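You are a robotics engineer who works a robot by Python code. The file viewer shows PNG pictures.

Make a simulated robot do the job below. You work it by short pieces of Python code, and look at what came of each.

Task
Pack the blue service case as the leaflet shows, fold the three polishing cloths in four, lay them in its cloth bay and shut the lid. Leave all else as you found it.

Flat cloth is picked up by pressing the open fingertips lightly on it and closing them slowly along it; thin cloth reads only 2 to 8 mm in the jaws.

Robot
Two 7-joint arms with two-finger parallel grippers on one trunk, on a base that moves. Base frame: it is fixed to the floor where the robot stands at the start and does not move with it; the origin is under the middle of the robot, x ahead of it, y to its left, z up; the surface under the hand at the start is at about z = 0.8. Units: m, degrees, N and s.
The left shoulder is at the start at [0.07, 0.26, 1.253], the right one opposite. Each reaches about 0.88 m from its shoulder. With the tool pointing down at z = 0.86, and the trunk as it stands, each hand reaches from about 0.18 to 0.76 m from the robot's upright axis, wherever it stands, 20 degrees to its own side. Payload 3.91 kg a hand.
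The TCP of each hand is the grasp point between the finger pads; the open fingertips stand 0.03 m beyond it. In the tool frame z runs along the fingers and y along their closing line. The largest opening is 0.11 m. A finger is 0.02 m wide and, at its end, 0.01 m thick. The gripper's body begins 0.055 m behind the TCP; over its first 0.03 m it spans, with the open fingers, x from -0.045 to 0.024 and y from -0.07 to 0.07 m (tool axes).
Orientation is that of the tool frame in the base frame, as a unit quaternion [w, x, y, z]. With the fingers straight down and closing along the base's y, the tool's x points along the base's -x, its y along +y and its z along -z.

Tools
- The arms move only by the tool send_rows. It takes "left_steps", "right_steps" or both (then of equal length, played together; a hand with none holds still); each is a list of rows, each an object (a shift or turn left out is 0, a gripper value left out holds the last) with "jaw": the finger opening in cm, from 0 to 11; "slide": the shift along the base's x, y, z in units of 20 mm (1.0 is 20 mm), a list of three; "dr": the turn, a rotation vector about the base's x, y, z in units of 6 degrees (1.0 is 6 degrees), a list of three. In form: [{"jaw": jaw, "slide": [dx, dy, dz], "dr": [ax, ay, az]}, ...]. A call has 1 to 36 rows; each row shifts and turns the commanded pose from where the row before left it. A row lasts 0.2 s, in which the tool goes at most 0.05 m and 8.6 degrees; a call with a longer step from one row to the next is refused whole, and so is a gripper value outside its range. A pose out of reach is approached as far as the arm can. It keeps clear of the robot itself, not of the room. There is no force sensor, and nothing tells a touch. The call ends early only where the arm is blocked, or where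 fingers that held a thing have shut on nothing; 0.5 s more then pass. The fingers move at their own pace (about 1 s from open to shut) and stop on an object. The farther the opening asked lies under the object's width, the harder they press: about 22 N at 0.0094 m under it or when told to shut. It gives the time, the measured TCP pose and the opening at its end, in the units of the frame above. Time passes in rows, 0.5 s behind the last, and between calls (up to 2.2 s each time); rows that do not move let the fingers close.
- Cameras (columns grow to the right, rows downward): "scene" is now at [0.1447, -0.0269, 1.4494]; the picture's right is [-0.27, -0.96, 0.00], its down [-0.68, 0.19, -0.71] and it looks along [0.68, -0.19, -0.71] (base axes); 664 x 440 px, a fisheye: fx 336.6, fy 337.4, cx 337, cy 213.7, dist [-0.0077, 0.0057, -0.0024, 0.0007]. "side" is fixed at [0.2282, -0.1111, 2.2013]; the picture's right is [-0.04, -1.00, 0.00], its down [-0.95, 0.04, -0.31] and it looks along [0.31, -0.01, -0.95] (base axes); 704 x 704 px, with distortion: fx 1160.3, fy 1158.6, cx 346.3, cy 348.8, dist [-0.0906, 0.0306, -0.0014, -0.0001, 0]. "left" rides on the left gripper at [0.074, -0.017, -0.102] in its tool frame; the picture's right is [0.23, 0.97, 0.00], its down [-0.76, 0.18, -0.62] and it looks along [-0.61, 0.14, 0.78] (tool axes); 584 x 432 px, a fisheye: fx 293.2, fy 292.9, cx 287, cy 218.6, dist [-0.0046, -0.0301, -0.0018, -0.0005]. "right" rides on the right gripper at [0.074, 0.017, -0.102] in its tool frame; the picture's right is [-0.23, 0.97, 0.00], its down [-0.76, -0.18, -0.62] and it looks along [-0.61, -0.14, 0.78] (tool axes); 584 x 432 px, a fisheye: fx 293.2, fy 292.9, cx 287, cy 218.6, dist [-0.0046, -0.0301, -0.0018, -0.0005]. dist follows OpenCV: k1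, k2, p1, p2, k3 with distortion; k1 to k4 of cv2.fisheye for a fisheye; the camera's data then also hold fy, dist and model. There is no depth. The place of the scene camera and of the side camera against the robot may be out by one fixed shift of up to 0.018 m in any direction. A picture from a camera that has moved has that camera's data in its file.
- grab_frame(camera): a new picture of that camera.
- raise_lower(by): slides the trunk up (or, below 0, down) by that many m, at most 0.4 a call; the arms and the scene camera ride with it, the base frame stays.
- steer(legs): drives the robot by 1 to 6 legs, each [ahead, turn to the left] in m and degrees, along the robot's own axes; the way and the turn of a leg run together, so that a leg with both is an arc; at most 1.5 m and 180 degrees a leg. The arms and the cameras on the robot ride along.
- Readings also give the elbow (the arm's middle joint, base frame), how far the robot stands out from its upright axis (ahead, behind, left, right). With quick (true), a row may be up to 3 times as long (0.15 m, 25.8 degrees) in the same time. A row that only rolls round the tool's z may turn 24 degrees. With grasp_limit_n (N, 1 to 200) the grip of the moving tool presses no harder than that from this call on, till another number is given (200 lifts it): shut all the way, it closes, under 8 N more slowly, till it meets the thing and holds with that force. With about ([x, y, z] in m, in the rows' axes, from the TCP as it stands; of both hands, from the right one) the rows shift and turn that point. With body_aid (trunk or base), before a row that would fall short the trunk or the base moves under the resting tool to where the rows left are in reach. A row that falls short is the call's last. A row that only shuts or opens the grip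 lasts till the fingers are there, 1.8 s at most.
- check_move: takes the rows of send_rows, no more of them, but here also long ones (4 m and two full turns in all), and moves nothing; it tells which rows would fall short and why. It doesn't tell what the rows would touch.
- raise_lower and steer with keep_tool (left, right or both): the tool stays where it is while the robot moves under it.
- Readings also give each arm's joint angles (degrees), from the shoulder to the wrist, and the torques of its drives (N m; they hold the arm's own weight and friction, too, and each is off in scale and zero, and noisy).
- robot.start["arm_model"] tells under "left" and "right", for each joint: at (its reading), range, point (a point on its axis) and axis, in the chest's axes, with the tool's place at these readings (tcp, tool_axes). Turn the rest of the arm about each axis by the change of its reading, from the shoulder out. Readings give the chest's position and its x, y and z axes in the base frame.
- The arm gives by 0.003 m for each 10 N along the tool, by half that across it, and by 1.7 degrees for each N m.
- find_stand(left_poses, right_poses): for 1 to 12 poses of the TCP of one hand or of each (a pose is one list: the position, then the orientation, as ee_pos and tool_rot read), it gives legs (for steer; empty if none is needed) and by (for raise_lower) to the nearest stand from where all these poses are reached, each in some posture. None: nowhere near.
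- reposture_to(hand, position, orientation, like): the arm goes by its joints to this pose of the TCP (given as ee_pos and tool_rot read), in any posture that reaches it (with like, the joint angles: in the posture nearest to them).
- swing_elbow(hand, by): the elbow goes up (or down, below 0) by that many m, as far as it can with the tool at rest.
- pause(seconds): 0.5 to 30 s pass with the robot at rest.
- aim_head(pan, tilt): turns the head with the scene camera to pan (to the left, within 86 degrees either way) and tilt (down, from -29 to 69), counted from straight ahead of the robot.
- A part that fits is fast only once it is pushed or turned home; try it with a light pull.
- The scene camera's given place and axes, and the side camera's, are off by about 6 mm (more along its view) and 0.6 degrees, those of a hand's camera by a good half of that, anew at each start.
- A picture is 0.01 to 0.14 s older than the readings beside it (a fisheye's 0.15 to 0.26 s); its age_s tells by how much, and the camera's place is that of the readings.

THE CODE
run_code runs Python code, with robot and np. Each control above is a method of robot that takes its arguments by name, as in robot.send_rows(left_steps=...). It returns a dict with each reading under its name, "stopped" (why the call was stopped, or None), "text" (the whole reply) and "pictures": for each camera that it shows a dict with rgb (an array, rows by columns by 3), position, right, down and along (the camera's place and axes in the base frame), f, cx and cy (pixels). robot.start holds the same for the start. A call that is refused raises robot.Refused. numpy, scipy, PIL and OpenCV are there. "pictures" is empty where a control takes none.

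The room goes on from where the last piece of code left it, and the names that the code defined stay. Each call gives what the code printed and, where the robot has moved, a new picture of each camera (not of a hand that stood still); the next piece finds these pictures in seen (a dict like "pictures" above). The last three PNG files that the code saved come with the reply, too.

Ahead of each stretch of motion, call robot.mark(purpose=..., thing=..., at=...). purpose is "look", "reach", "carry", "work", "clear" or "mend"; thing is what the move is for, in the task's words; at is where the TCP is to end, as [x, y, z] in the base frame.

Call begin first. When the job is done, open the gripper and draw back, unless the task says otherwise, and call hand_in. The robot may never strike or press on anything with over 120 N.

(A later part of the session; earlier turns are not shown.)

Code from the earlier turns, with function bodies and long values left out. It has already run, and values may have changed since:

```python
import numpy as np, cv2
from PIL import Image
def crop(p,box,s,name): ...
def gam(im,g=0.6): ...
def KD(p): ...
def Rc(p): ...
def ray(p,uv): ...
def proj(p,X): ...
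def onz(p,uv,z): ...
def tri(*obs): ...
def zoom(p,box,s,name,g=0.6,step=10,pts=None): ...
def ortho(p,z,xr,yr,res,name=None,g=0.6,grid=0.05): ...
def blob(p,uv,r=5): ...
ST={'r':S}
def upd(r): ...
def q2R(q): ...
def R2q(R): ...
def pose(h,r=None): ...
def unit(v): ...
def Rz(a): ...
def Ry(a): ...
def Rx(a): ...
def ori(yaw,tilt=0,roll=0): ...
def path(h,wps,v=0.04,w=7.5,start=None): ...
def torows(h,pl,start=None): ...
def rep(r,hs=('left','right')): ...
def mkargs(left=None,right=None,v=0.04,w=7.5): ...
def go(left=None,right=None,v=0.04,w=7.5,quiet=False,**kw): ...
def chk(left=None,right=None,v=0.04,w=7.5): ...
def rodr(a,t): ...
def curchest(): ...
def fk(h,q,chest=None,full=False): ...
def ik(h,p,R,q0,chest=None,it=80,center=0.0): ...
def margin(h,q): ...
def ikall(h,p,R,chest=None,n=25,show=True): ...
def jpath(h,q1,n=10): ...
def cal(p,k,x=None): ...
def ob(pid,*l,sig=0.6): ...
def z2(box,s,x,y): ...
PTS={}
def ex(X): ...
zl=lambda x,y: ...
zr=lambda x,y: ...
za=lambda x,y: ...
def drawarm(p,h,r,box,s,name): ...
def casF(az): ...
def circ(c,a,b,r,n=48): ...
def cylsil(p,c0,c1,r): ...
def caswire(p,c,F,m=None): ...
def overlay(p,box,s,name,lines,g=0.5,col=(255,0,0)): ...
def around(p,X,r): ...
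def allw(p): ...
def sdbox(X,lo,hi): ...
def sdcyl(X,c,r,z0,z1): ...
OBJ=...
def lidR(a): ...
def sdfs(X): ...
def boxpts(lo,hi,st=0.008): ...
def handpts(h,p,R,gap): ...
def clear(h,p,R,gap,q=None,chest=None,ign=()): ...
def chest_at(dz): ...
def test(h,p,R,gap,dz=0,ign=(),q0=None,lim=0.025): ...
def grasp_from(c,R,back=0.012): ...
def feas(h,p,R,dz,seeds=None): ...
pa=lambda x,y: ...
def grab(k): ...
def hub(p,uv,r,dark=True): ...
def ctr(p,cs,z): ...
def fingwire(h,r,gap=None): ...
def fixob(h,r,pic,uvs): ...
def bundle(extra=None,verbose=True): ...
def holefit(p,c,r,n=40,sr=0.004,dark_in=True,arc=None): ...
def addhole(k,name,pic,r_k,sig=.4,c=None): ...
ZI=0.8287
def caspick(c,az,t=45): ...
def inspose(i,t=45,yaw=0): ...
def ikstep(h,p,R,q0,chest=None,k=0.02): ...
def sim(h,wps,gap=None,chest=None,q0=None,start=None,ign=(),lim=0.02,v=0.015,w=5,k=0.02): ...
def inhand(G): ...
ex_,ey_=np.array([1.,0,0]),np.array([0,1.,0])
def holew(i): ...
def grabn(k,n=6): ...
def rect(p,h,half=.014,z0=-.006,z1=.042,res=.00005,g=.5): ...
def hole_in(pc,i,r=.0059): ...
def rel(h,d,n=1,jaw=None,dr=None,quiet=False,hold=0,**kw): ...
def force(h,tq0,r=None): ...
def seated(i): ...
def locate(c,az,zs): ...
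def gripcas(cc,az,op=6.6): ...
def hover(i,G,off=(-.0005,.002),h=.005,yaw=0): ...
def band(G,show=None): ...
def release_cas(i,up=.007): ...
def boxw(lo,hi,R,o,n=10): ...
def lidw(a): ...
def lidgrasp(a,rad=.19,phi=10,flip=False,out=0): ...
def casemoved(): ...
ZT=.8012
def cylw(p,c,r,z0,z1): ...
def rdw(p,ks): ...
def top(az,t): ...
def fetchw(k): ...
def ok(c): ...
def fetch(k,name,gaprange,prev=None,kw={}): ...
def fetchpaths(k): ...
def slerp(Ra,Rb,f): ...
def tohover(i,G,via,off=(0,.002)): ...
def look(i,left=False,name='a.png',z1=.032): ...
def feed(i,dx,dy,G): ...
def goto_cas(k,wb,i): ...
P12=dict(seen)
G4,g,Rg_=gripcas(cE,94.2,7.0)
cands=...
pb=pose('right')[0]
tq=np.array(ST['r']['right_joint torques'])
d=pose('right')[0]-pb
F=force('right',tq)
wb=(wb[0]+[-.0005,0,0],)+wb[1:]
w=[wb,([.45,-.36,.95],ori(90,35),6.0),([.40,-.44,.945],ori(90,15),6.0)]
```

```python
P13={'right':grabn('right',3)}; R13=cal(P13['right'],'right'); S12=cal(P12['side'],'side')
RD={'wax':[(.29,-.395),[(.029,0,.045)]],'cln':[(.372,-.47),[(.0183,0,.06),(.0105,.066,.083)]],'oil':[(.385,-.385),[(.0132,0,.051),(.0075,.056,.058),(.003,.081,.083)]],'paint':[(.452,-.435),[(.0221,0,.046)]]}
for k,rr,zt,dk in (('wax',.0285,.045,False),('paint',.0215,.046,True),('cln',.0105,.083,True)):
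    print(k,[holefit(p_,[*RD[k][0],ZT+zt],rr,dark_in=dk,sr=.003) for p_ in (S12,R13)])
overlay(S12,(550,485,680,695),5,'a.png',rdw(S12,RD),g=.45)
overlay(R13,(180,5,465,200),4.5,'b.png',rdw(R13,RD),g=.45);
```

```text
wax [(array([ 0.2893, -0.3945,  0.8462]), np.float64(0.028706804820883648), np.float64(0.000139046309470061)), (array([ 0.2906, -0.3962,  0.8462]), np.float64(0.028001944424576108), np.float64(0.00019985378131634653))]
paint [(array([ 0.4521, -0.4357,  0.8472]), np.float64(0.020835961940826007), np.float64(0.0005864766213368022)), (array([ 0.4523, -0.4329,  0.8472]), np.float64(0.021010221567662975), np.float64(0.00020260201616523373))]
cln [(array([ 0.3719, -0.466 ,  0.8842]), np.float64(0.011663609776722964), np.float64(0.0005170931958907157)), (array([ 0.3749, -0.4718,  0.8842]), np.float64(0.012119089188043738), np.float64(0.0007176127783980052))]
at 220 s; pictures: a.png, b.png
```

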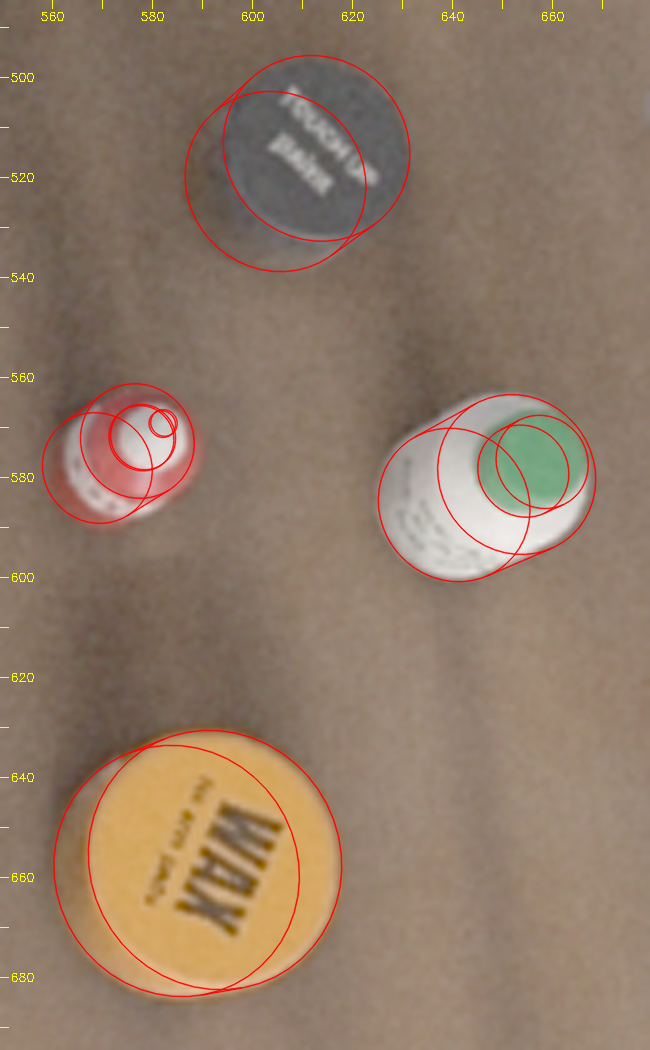

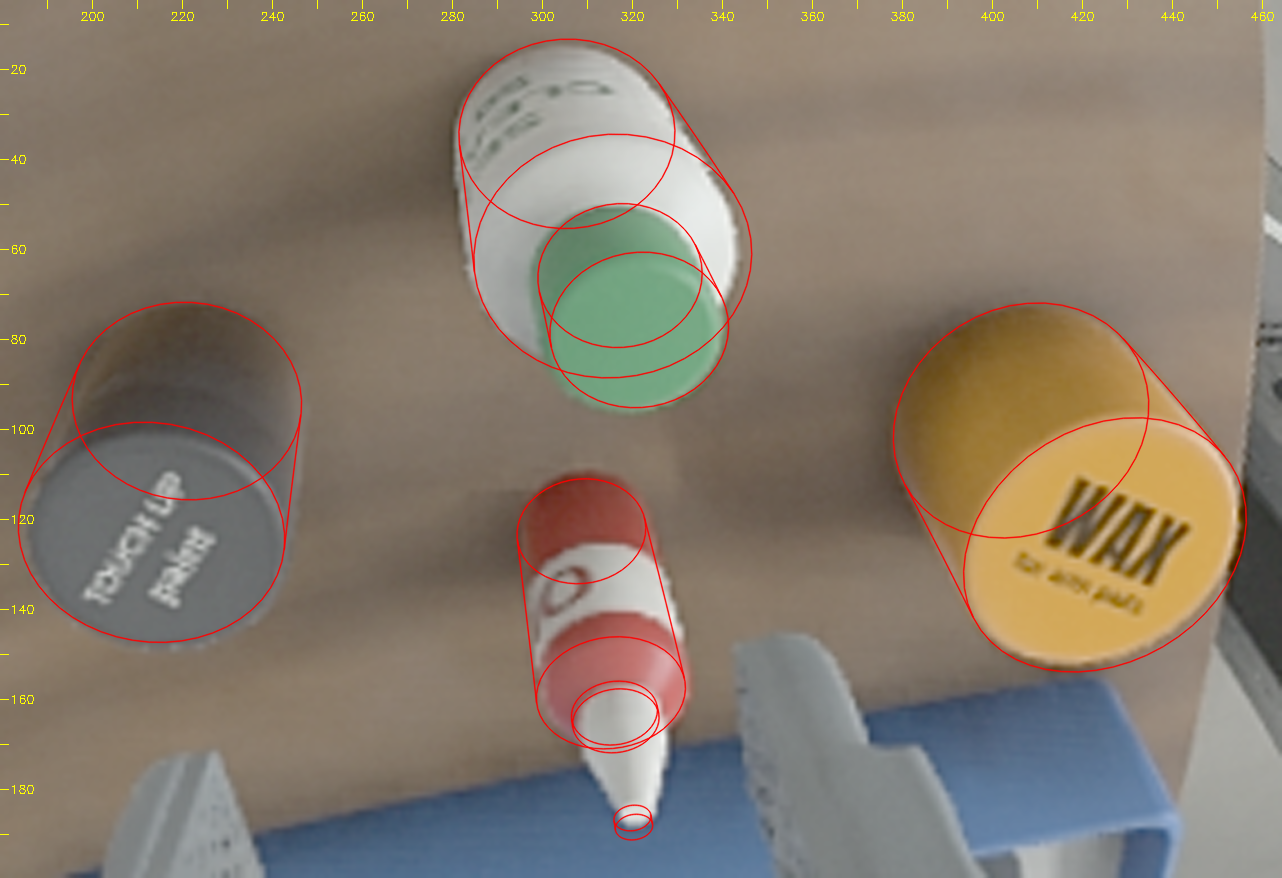

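```python
RD['cln'][0]=(.3723,-.4692);RD['oil'][0]=(.3848,-.3857);RD['wax'][0]=(.2895,-.395)
for k in RD: OBJ[k]=(RD[k][0],)+OBJ[k][1:]
PK={'cln':('pCln',.0191),'oil':('pOil',.0141),'paint':('pPnt',.0231),'wax':('pWax',.0299)}
HOLD={}
def pickround(k,name,via,R,tip,op,gr,lim,zc):
    g=np.r_[RD[k][0],ZT+tip+.03]; H_=RD[k][1][-1][2]
    w=via+[(g+[0,0,max(H_-tip+.008,.03)],R,op),(g+[0,0,.012],R,op,.025),(g,R,op,.012)]
    sim('right',w,ign=(k,),lim=.012)
    if not ok(chk(right=w,w=8)): return
    robot.mark(purpose='reach',thing=name,at=g.tolist())
    r=go(right=w+[(None,None,gr*100-1.6)],w=8,grasp_limit_n=lim)
    if abs(r['right_finger_gap']-gr)>.003: print('grip?'); return
    o=OBJ.pop(k); pic=cal(grabn('right',3),'right'); p,Rr=pose('right'); HOLD.update(k=k,p=p,R=Rr,o=o,tip=tip,pic=pic)
    overlay(pic,around(pic,np.r_[RD[k][0],ZT+.02],90),5,'b.png',rdw(pic,[k]),g=.45)
    P_=PTS[PK[k][0]]; ph=np.r_[P_[:2],ZI+.004+tip+.03]
    w=[(g+[0,0,.04],R,None,.025),(np.r_[g[:2]+(P_[:2]-g[:2])*.12,zc],R),(np.r_[P_[:2]-(P_[:2]-g[:2])*.12,zc],R),(ph+[0,0,.018],R,None,.03),(ph,R,None,.012)]
    sim('right',w+[(ph-[0,0,.029],R)],lim=.012)
    if not ok(chk(right=w,w=8)): return
    robot.mark(purpose='carry',thing=name,at=(ph-[0,0,.029]).tolist()); r=go(right=w,w=8); lookround()
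def lookround():
    k=HOLD['k']; P_=PTS[PK[k][0]]; rp=PK[k][1]; rb=RD[k][1][0][0]; p,R=pose('right')
    b=p+R@HOLD['R'].T@(np.r_[RD[k][0],ZT]-HOLD['p']); print('base-pocket (told)',((b-P_)*1000).round(1))
    pic=cal(grabn('right',4),'right'); h=rp+.01; res=h/350; ims=[]
    im=ortho(pic,ZI,(P_[0]-h,P_[0]+h),(P_[1]-h,P_[1]+h),res,None,g=.45,grid=0)
    def px(X): X=onz(pic,proj(pic,X),ZI); return np.c_[(P_[1]+h-X[:,1])/res,(P_[0]+h-X[:,0])/res].round().astype(int)
    for q_ in px(circ(P_,ex_,ey_,rp,36)): cv2.circle(im,tuple(map(int,q_)),1,(0,255,0),-1)
    for q_ in px(circ(b+[0,0,.001],ex_,ey_,rb,36)): cv2.circle(im,tuple(map(int,q_)),1,(255,0,0),-1)
    print('px per mm',.001/res); ims.append(im)
    sc=cal(grabn('scene',6),'scene'); im2=overlay(sc,around(sc,P_+[0,0,.01],25),14,'a.png',[circ(P_,ex_,ey_,rp)]+cylsil(sc,b,b+[0,0,.03],rb),g=.45)
    n=min(im.shape[0],im2.shape[0]); Image.fromarray(np.hstack([im[:n],im2[:n]])).save('a.png')
pickround('cln','seat cleaner bottle',[],ori(90),.032,5.6,.0355,10,.965)
```

```text
right n 7 ikerr 0.0000 margin 29 qend [  68.   64. -115.   99.  -47.  -16.   31.] | 
5 every row is in reach
right [ 0.372  -0.4686  0.8638] z [-0.003  0.003 -1.   ] y [-1.    -0.003  0.003] gap 0.0346 q [73.5, 62.1, -123.2, 99.2, -43.3, -14.2, 33.1] elbow [0.257, -0.583, 1.3]
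t 223.2 chest [0.0002, -0.0001, 1.3735]
right n 24 ikerr 0.0000 margin 14 qend [  68.   39. -110.  104.  -60.  -25.   62.] | fing-insert 6mm@23
12 every row is in reach
right [ 0.4056 -0.2734  0.8947] z [-0.004  0.001 -1.   ] y [-1.    -0.003  0.004] gap 0.0346 q [75.9, 38.2, -117.6, 108.9, -58.1, -21.6, 67.1] elbow [0.371, -0.473, 1.282]
t 226.0 chest [0.0004, -0.0006, 1.3727]
base-pocket (told) [ 0.7 -1.8  3.5]
px per mm 12.027491408934708
at 226 s; pictures: scene, right, side, b.png, a.png
```

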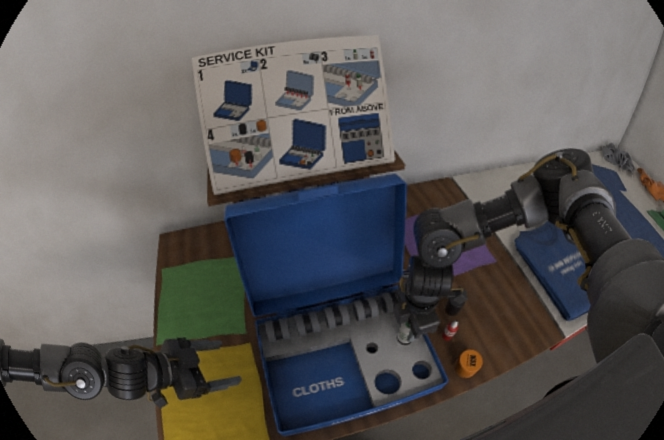

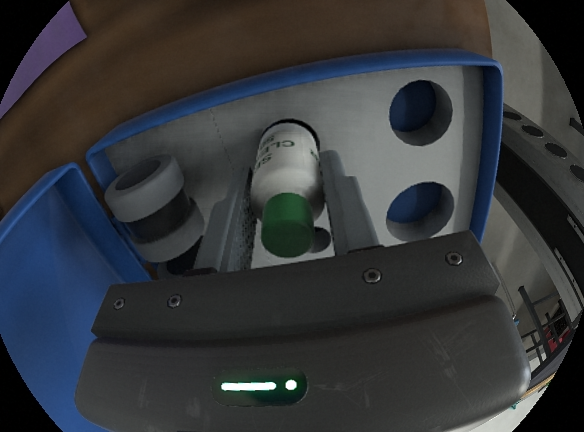

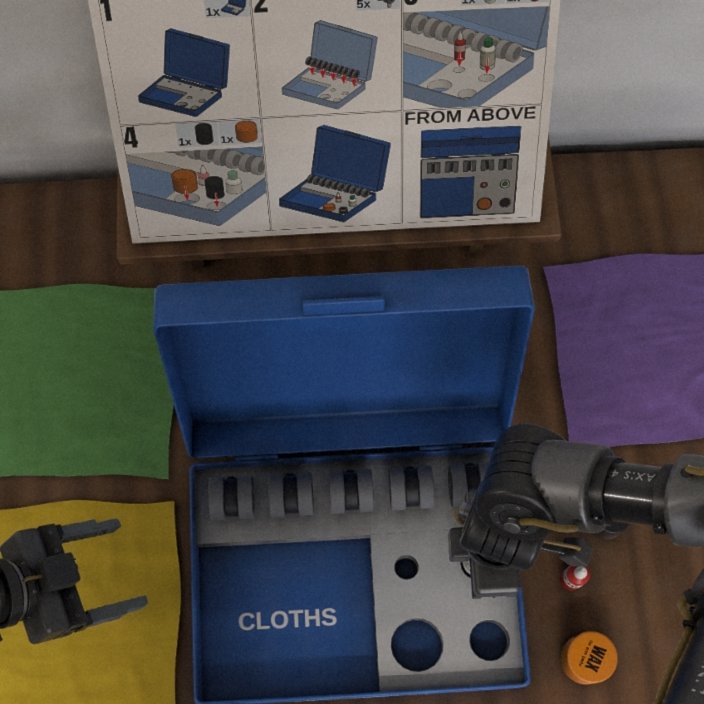

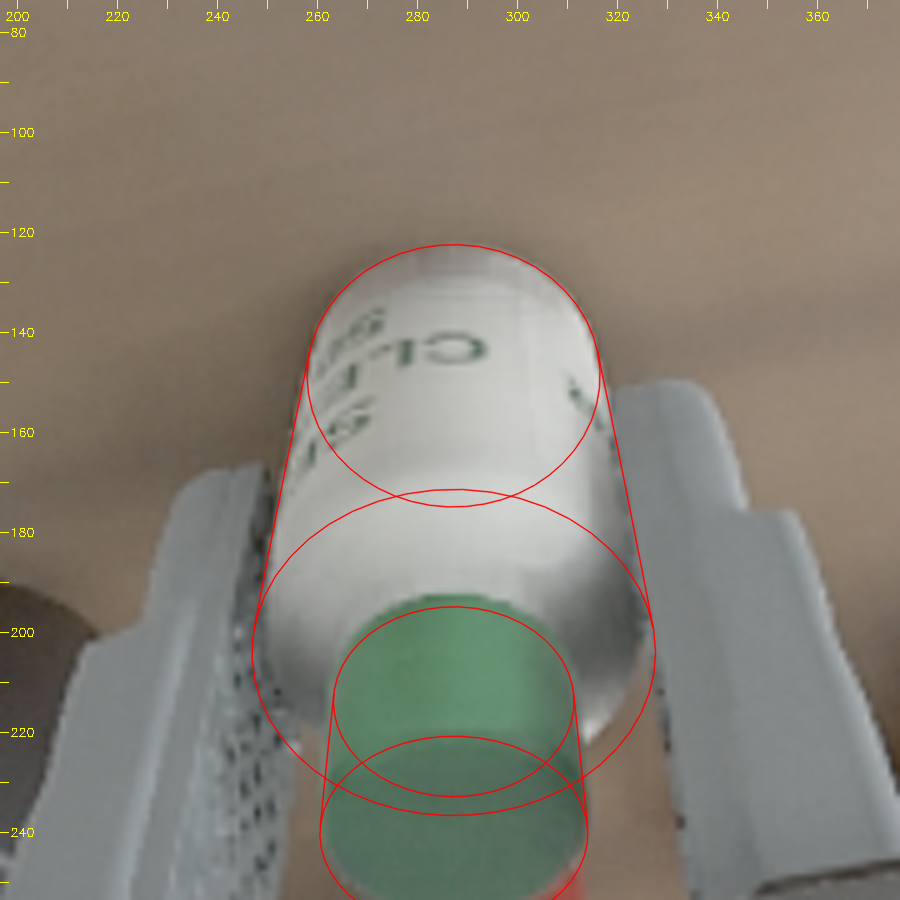

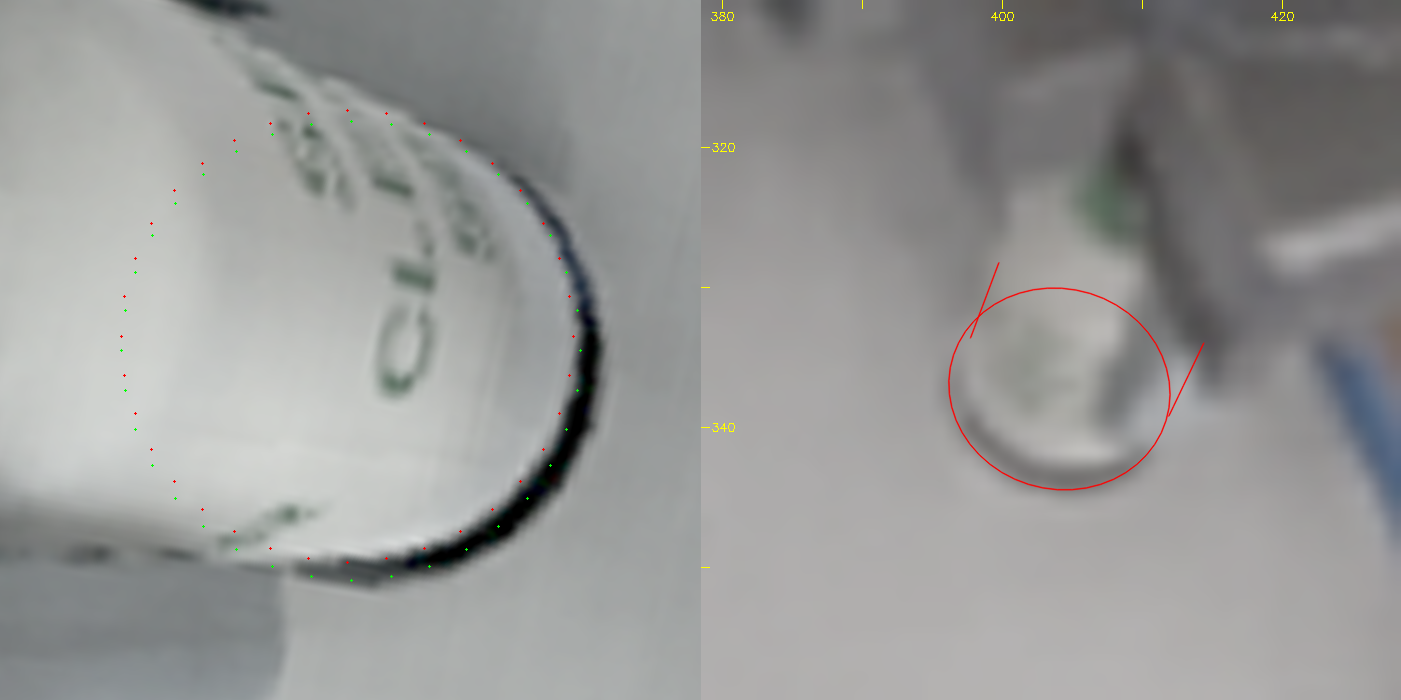

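```python
def lower_round(dx,dy,h,name,op):
    k=HOLD['k']; pb=pose('right')[0]; tq=np.array(ST['r']['right_joint torques']); d1=h+.009
    robot.mark(purpose='work',thing=name+' into its pocket',at=(pb+[dx,dy,-h-.0247]).tolist())
    r=upd(robot.send_rows(right_steps=[{'slide':[dx/.02,dy/.02,-.001/.02]}]+[{'slide':[0,0,-(d1-.001)/3/.02]}]*3)); d=pose('right')[0]-pb; F=force('right',tq); print('in',d,F)
    pic=grabn('right',2); sl=np.abs(gam(pic['rgb'][200:250,270:305]).astype(float)-gam(HOLD['pic']['rgb'][200:250,270:305])).mean(); print('in-hand change',sl.round(1))
    if d[2]<-d1+.0015 and F[2]>-4:
        r=rel('right',[0,0,-.0172],3,quiet=True); print('seat',pose('right')[0]-pb,force('right',tq),pose('right')[0][2]-.03-HOLD['tip'])
        pic=cal(grabn('right',3),'right'); p,R=pose('right'); b=p+R@HOLD['R'].T@(np.r_[RD[k][0],ZT]-HOLD['p'])
        overlay(pic,around(pic,b+[0,0,.03],90),5,'b.png',sum([cylw(pic,b,r_,b[2]+a_,b[2]+b_) for r_,a_,b_ in RD[k][1]],[]),g=.45); return True
lower_round(-.0012,.0005,.0035,'seat cleaner bottle',4.6)
```

```text
in [-0.001   0.0007 -0.0122] [ 0.4  0.4 -1.5]
in-hand change 7.8
seat [-0.0013  0.0014 -0.0271] [ 0.6  1.9 -9.5] 0.8056
at 228 s; pictures: scene, right, side, b.png
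```

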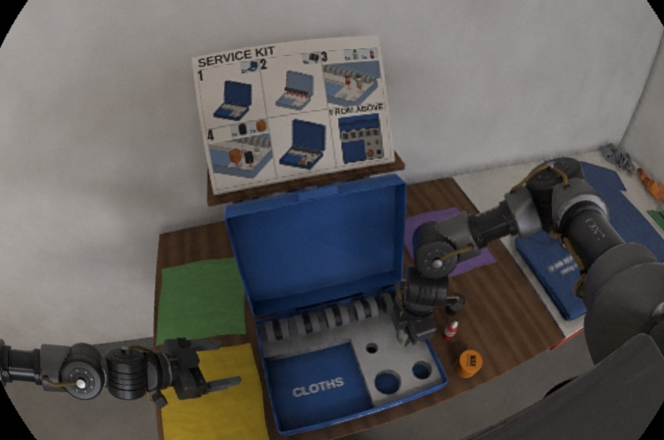

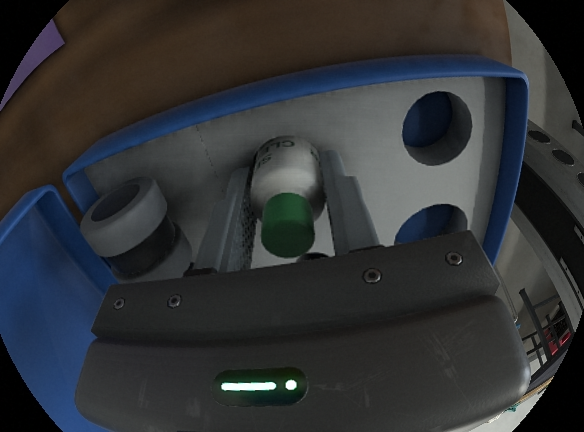

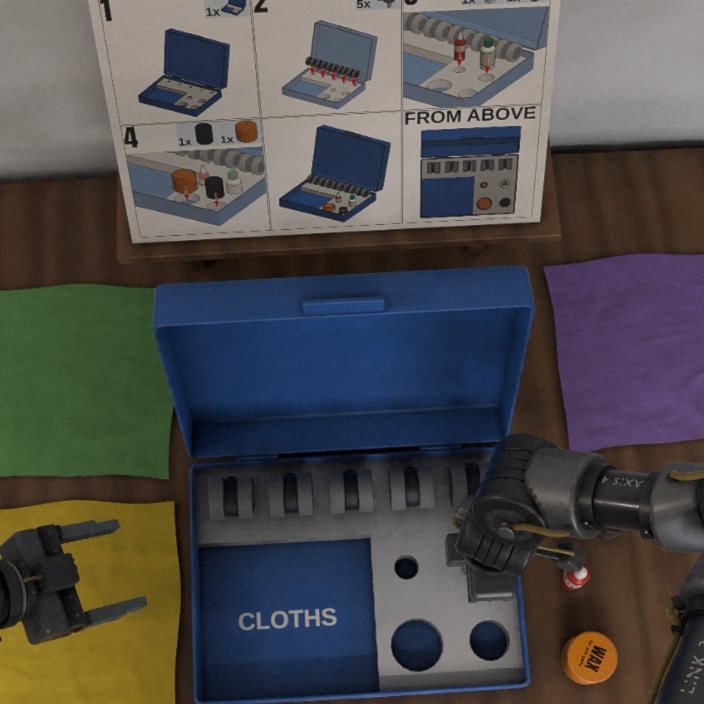

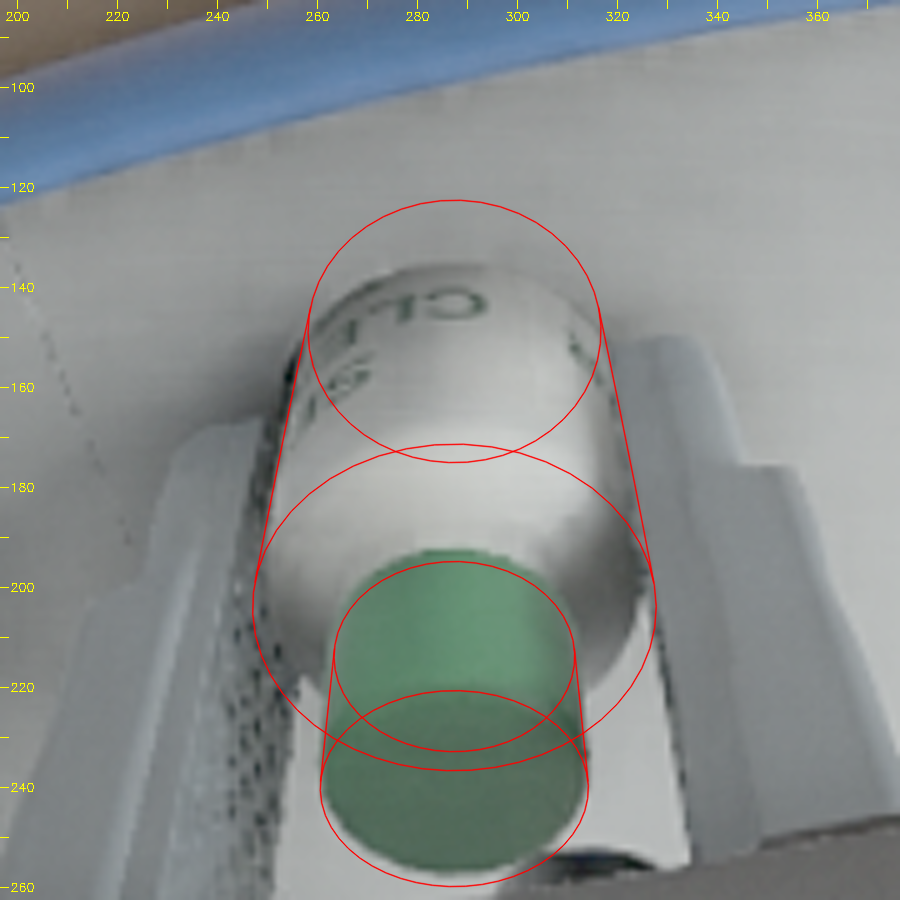

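```python
def letgo(op,up):
    k=HOLD['k']; rel('right',[0,0,.0015],1,quiet=True,jaw=op) if False else None
    r=rel('right',[0,0,0],1,jaw=op,quiet=True); p,R=pose('right'); o=HOLD['o']
    OBJ[k]=(tuple(PTS[PK[k][0]][:2]),o[1],o[2]+.003); return [(p+[0,0,up],R,None,.03)]
via=letgo(4.8,.068)
pickround('oil','oil bottle',via,ori(90),.030,4.6,.0255,10,.968)
```

```text
right n 14 ikerr 0.0000 margin 20 qend [  67.   55. -111.  103.  -52.  -22.   44.] | fing-cln 5mm@0
9 every row is in reach
right [ 0.3844 -0.3863  0.8615] z [ 0.003 -0.    -1.   ] y [-1.     0.003 -0.003] gap 0.0252 q [73.0, 52.7, -122.0, 104.1, -46.9, -20.3, 46.7] elbow [0.304, -0.545, 1.284]
t 232.5 chest [0.0001, 0.0, 1.3725]
right n 24 ikerr 0.0000 margin 14 qend [  70.   26. -114.  102.  -61.  -25.   74.] | fing-insert 4mm@23
13 every row is in reach
right [ 0.404  -0.1891  0.8929] z [ 0.001 -0.001 -1.   ] y [-1.     0.003 -0.001] gap 0.0248 q [75.0, 25.5, -116.6, 107.3, -61.7, -22.6, 79.6] elbow [0.4081, -0.398, 1.268]
t 235.6 chest [0.0004, 0.0002, 1.3734]
base-pocket (told) [0.6 1.1 4. ]
px per mm 14.522821576763485
at 236 s; pictures: scene, right, side, b.png, a.png
```

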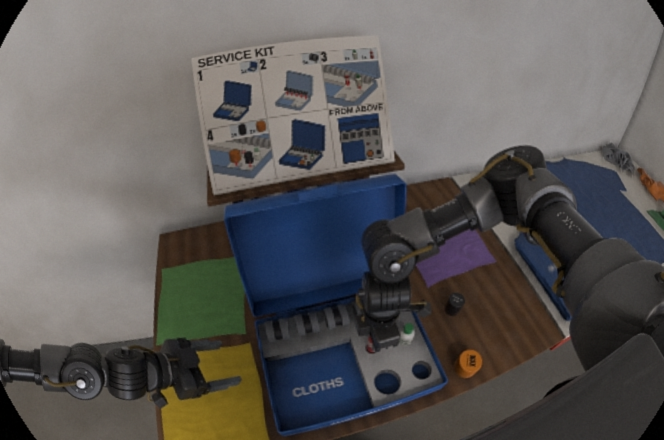

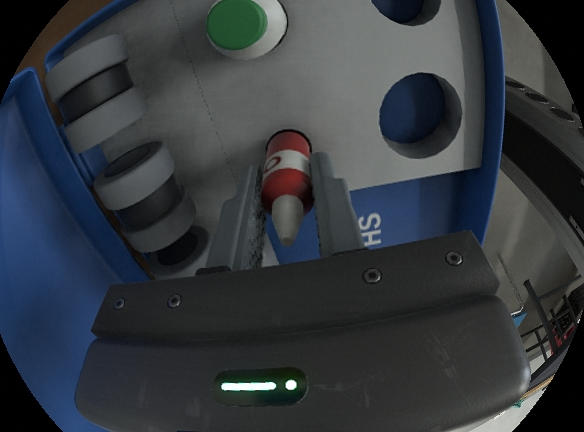

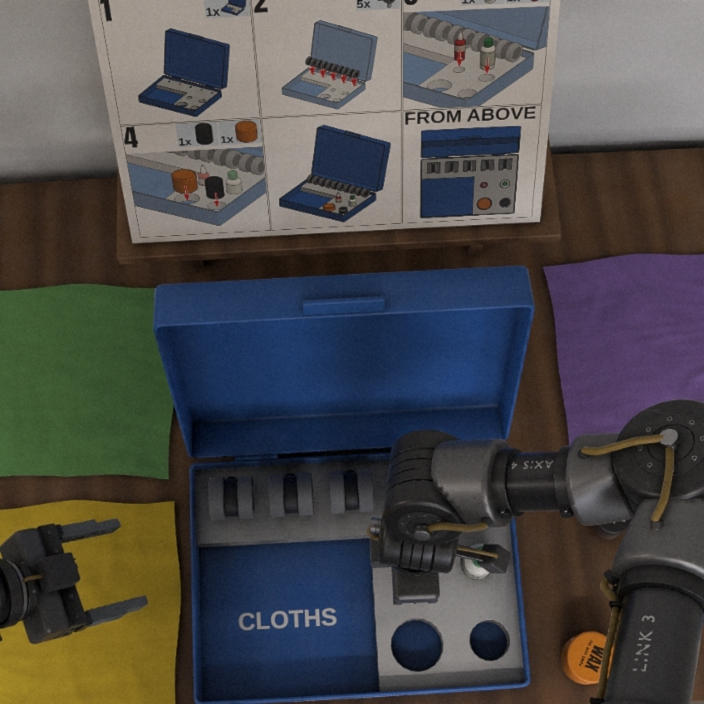

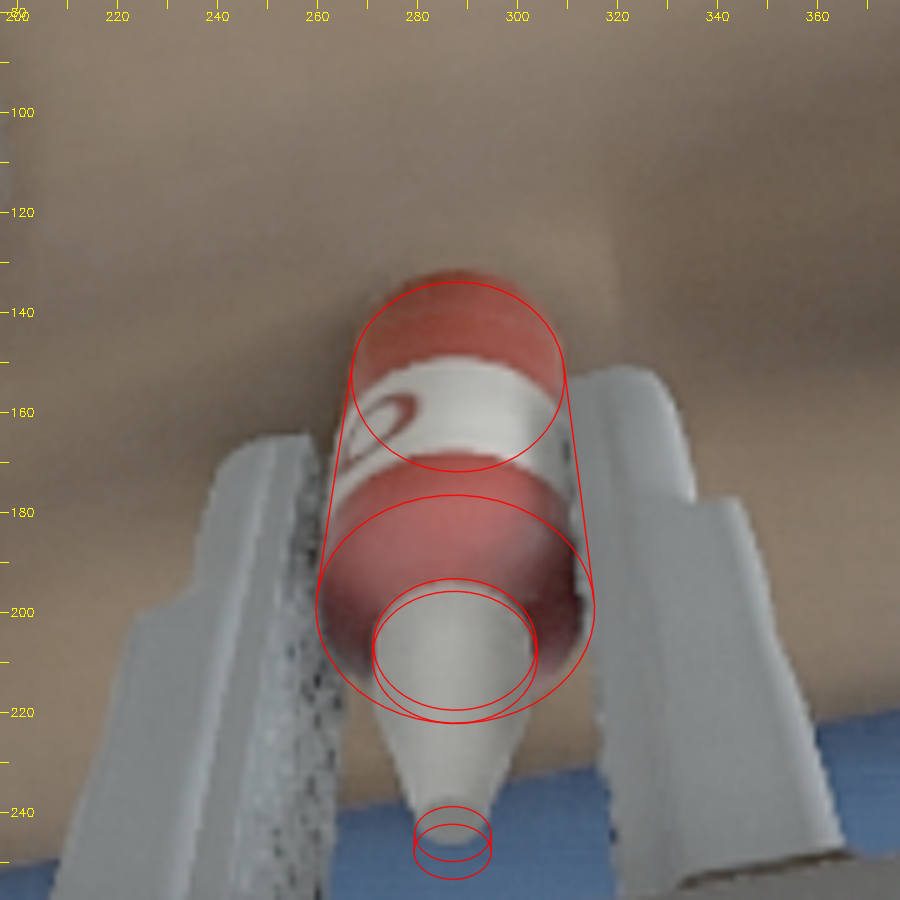

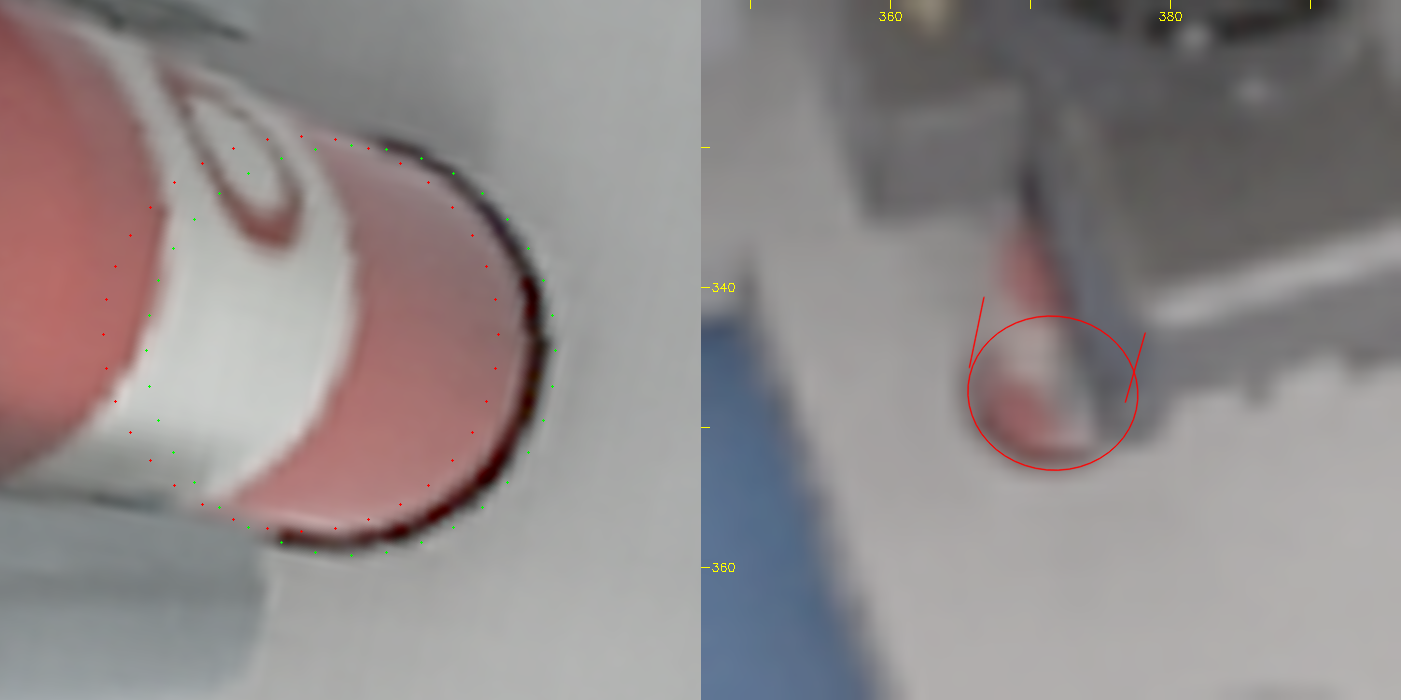

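```python
lower_round(-.0002,.0014,.003,'oil bottle',3.6)
```

```text
in [ 0.      0.0012 -0.0124] [-0.8 -0.8  1.8]
in-hand change 13.7
seat [-0.0004  0.0013 -0.0277] [-0.2 -0.4 -2.8] 0.8051999999999999
at 238 s; pictures: scene, right, side, b.png
```

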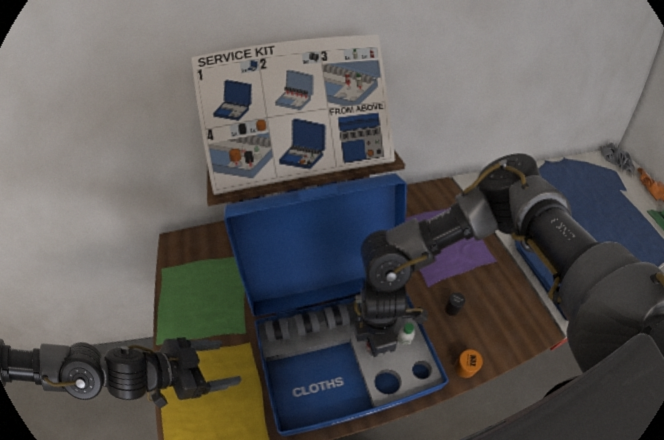

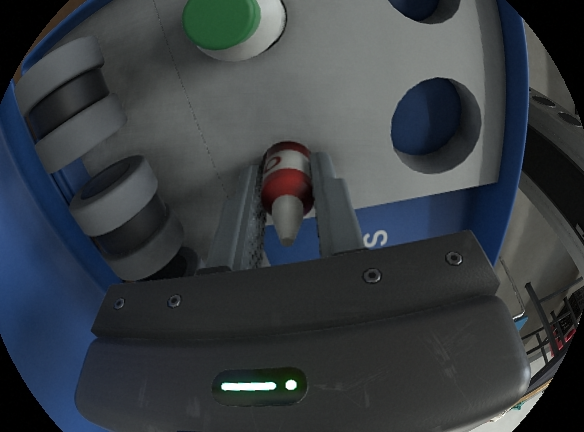

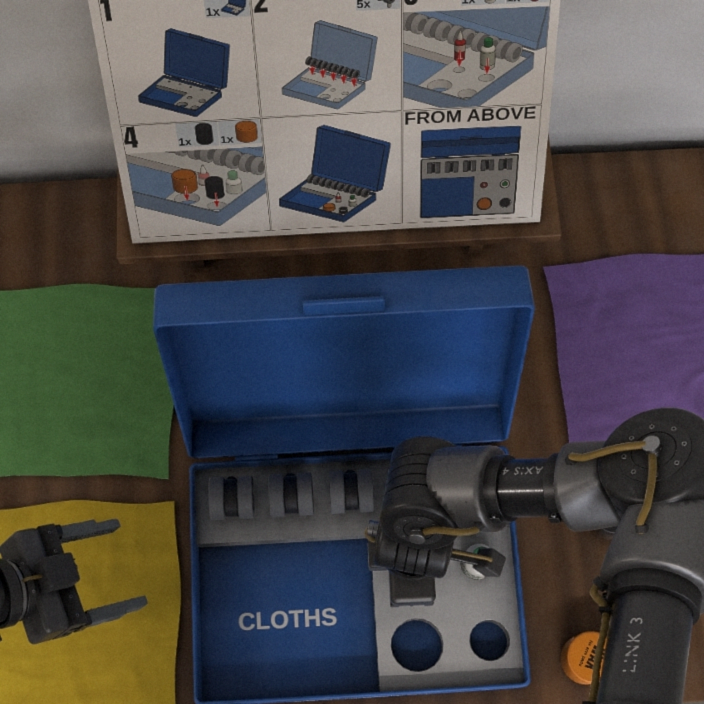

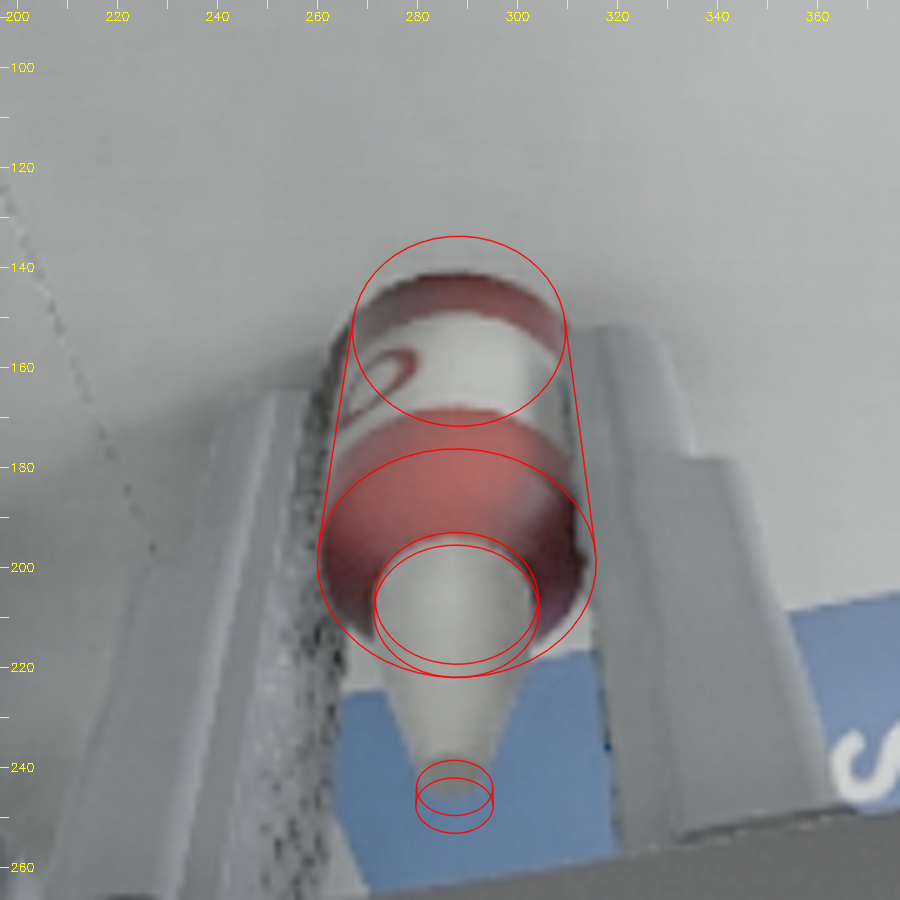

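```python
via=letgo(3.8,.068)
RD['paint'][1]=[(.0221,0,.048)]
pickround('paint','touch-up paint pot',via+[([.41,-.33,.935],ori(90),6.4)],ori(90),.029,6.4,.0432,12,.932)
```

```text
right n 24 ikerr 0.0000 margin 18 qend [  68.   53. -109.   87.  -53.  -11.   32.] | fing-oil 6mm@0
13 every row is in reach
right [ 0.4517 -0.4349  0.8602] z [-0.004  0.001 -1.   ] y [-1.    -0.003  0.004] gap 0.0432 q [75.0, 50.5, -121.7, 87.2, -46.3, -7.3, 36.3] elbow [0.3181, -0.535, 1.29]
t 242.5 chest [0.0001, -0.0, 1.3738]
right n 22 ikerr 0.0000 margin 16 qend [  62.   44. -112.  118.  -60.  -36.   68.] | fing-insert 3mm@21
12 every row is in reach
right [ 0.3156 -0.2817  0.8918] z [-0.001  0.001 -1.   ] y [-1.     0.003  0.001] gap 0.0432 q [72.2, 42.1, -121.9, 123.3, -57.7, -34.0, 75.2] elbow [0.349, -0.494, 1.266]
t 245.3 chest [0.0004, -0.0003, 1.3726]
base-pocket (told) [ 1.  -0.7  4.2]
px per mm 10.57401812688822
at 245 s; pictures: scene, right, side, b.png, a.png
```

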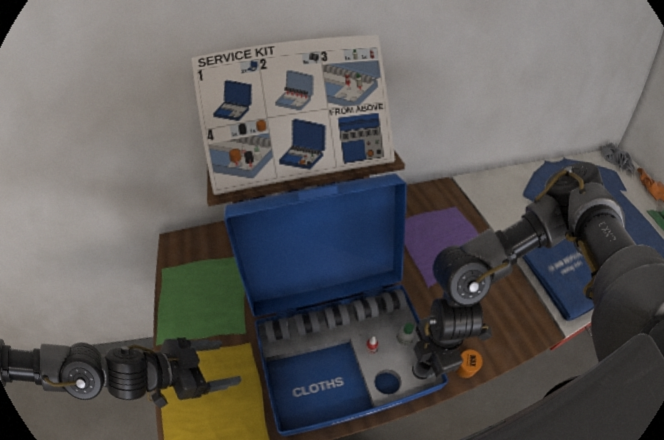

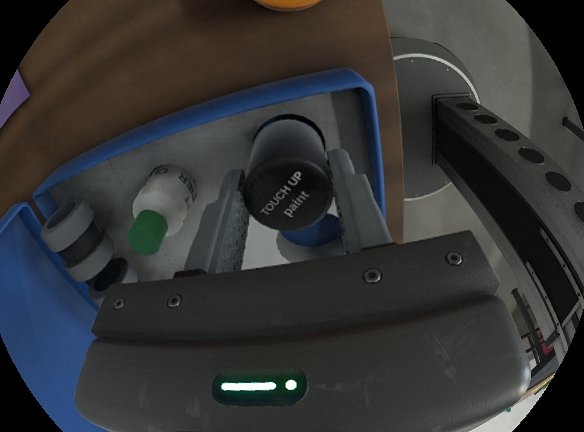

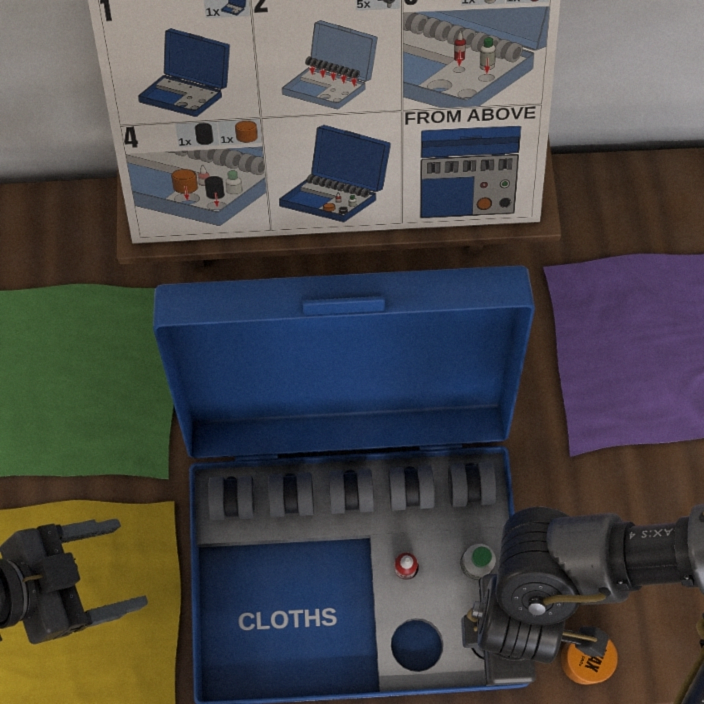

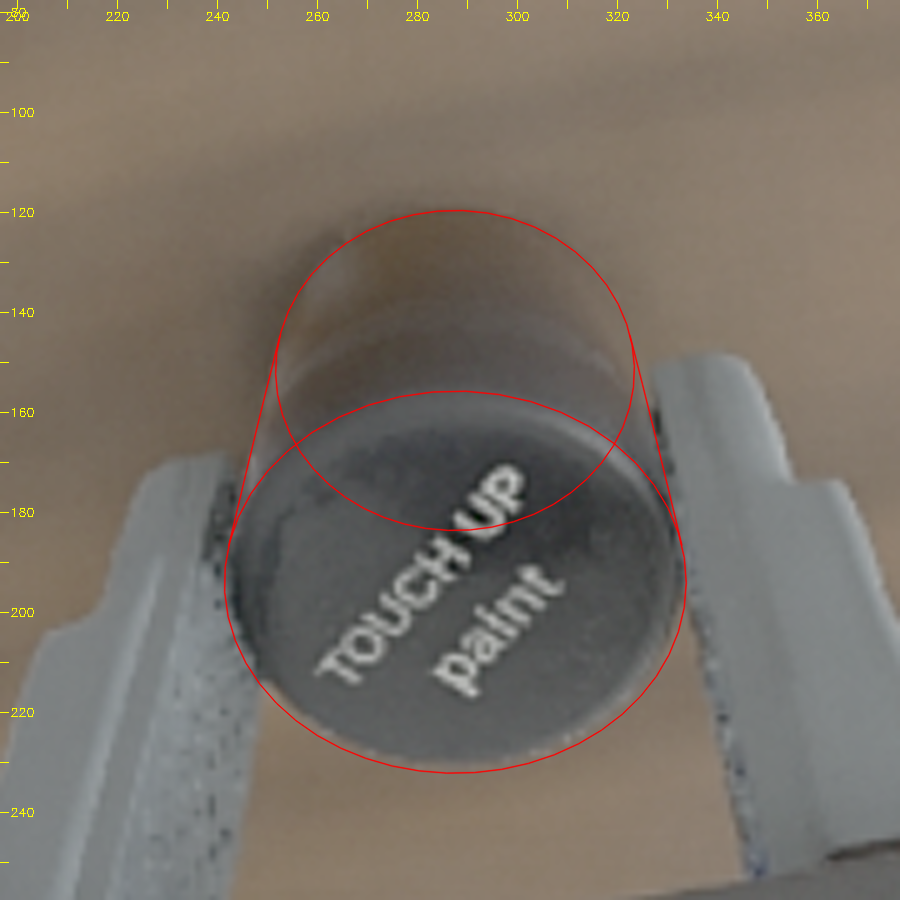

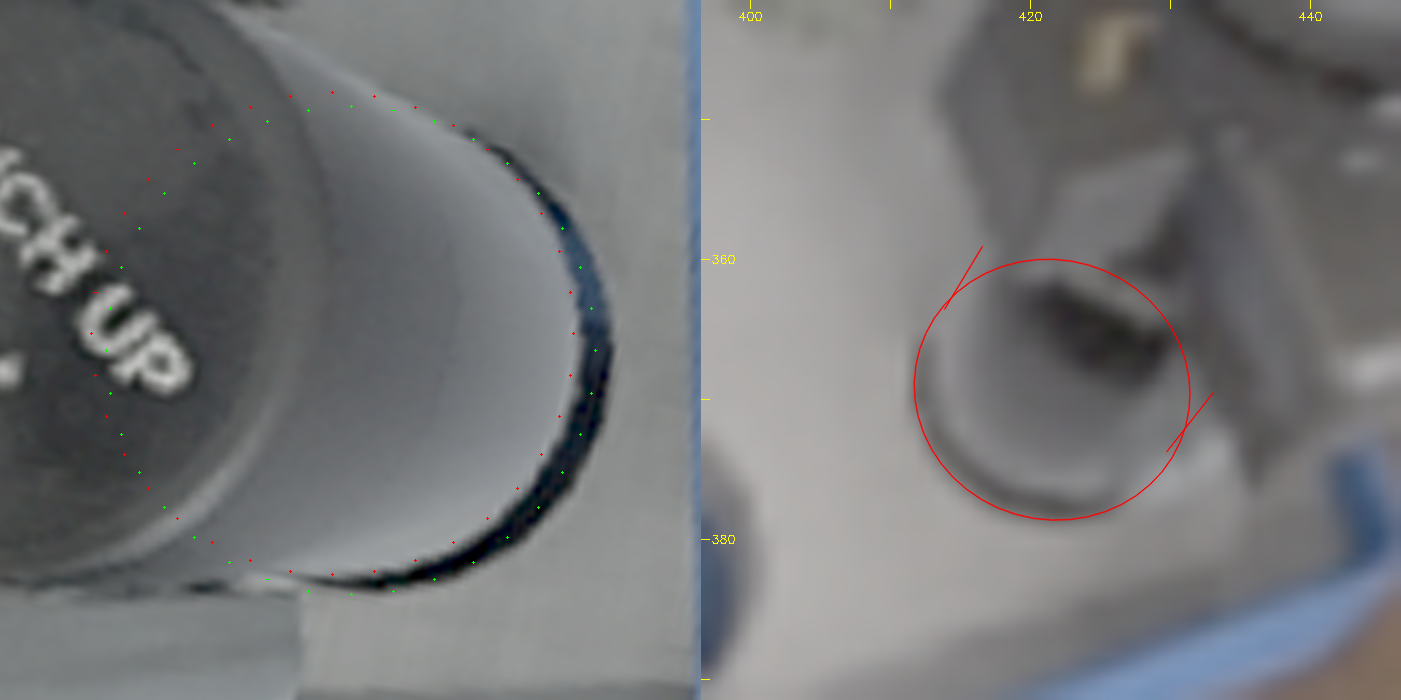

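```python
lower_round(-.0005,-.0002,.004,'touch-up paint pot',5.2)
print(pose('right'))
import inspect
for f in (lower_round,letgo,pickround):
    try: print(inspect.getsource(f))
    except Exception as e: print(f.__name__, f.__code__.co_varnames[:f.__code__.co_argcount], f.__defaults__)
```

```text
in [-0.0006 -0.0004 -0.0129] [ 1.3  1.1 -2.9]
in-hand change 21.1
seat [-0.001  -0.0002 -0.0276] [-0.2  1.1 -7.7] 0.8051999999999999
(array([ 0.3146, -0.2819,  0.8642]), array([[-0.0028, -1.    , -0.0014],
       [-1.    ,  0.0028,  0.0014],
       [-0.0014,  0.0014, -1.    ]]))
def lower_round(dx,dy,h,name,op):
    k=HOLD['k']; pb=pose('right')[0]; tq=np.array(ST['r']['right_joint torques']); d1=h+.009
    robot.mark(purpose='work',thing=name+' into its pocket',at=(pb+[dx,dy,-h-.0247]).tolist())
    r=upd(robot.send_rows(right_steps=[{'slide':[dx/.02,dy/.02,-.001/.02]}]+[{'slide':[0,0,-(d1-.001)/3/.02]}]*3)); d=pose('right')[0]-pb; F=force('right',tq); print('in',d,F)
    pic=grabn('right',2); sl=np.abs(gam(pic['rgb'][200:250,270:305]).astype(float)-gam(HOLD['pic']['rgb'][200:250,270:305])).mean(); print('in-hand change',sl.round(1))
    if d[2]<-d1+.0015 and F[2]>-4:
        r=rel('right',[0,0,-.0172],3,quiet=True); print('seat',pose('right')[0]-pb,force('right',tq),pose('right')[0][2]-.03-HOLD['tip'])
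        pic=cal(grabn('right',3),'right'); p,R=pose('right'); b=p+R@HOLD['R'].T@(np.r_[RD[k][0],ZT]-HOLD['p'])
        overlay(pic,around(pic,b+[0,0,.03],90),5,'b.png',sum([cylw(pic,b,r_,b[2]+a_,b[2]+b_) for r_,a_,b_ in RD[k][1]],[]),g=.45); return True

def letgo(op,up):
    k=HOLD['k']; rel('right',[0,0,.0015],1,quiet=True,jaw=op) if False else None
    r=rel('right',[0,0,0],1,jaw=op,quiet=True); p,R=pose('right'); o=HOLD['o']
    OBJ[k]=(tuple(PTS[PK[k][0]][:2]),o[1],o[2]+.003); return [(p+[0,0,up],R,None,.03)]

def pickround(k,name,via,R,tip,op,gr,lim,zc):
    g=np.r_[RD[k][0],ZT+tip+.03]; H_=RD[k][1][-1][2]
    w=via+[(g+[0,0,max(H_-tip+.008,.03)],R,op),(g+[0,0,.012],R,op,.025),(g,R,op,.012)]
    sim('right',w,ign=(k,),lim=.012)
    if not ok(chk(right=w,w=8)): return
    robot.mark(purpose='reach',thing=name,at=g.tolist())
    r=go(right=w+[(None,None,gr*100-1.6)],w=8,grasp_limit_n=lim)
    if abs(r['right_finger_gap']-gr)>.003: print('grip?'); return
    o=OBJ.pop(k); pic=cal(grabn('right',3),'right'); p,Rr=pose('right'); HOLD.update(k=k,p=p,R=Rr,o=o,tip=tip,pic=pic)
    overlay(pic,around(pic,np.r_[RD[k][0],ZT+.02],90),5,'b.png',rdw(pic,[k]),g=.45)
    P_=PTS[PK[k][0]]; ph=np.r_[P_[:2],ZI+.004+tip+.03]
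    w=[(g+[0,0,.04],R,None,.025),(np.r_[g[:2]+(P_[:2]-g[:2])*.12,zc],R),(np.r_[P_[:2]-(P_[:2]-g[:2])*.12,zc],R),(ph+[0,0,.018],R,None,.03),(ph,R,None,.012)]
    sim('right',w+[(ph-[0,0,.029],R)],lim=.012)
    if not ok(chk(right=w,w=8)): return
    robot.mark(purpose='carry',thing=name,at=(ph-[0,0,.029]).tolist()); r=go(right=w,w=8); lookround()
at 248 s; pictures: scene, right, side, b.png
```

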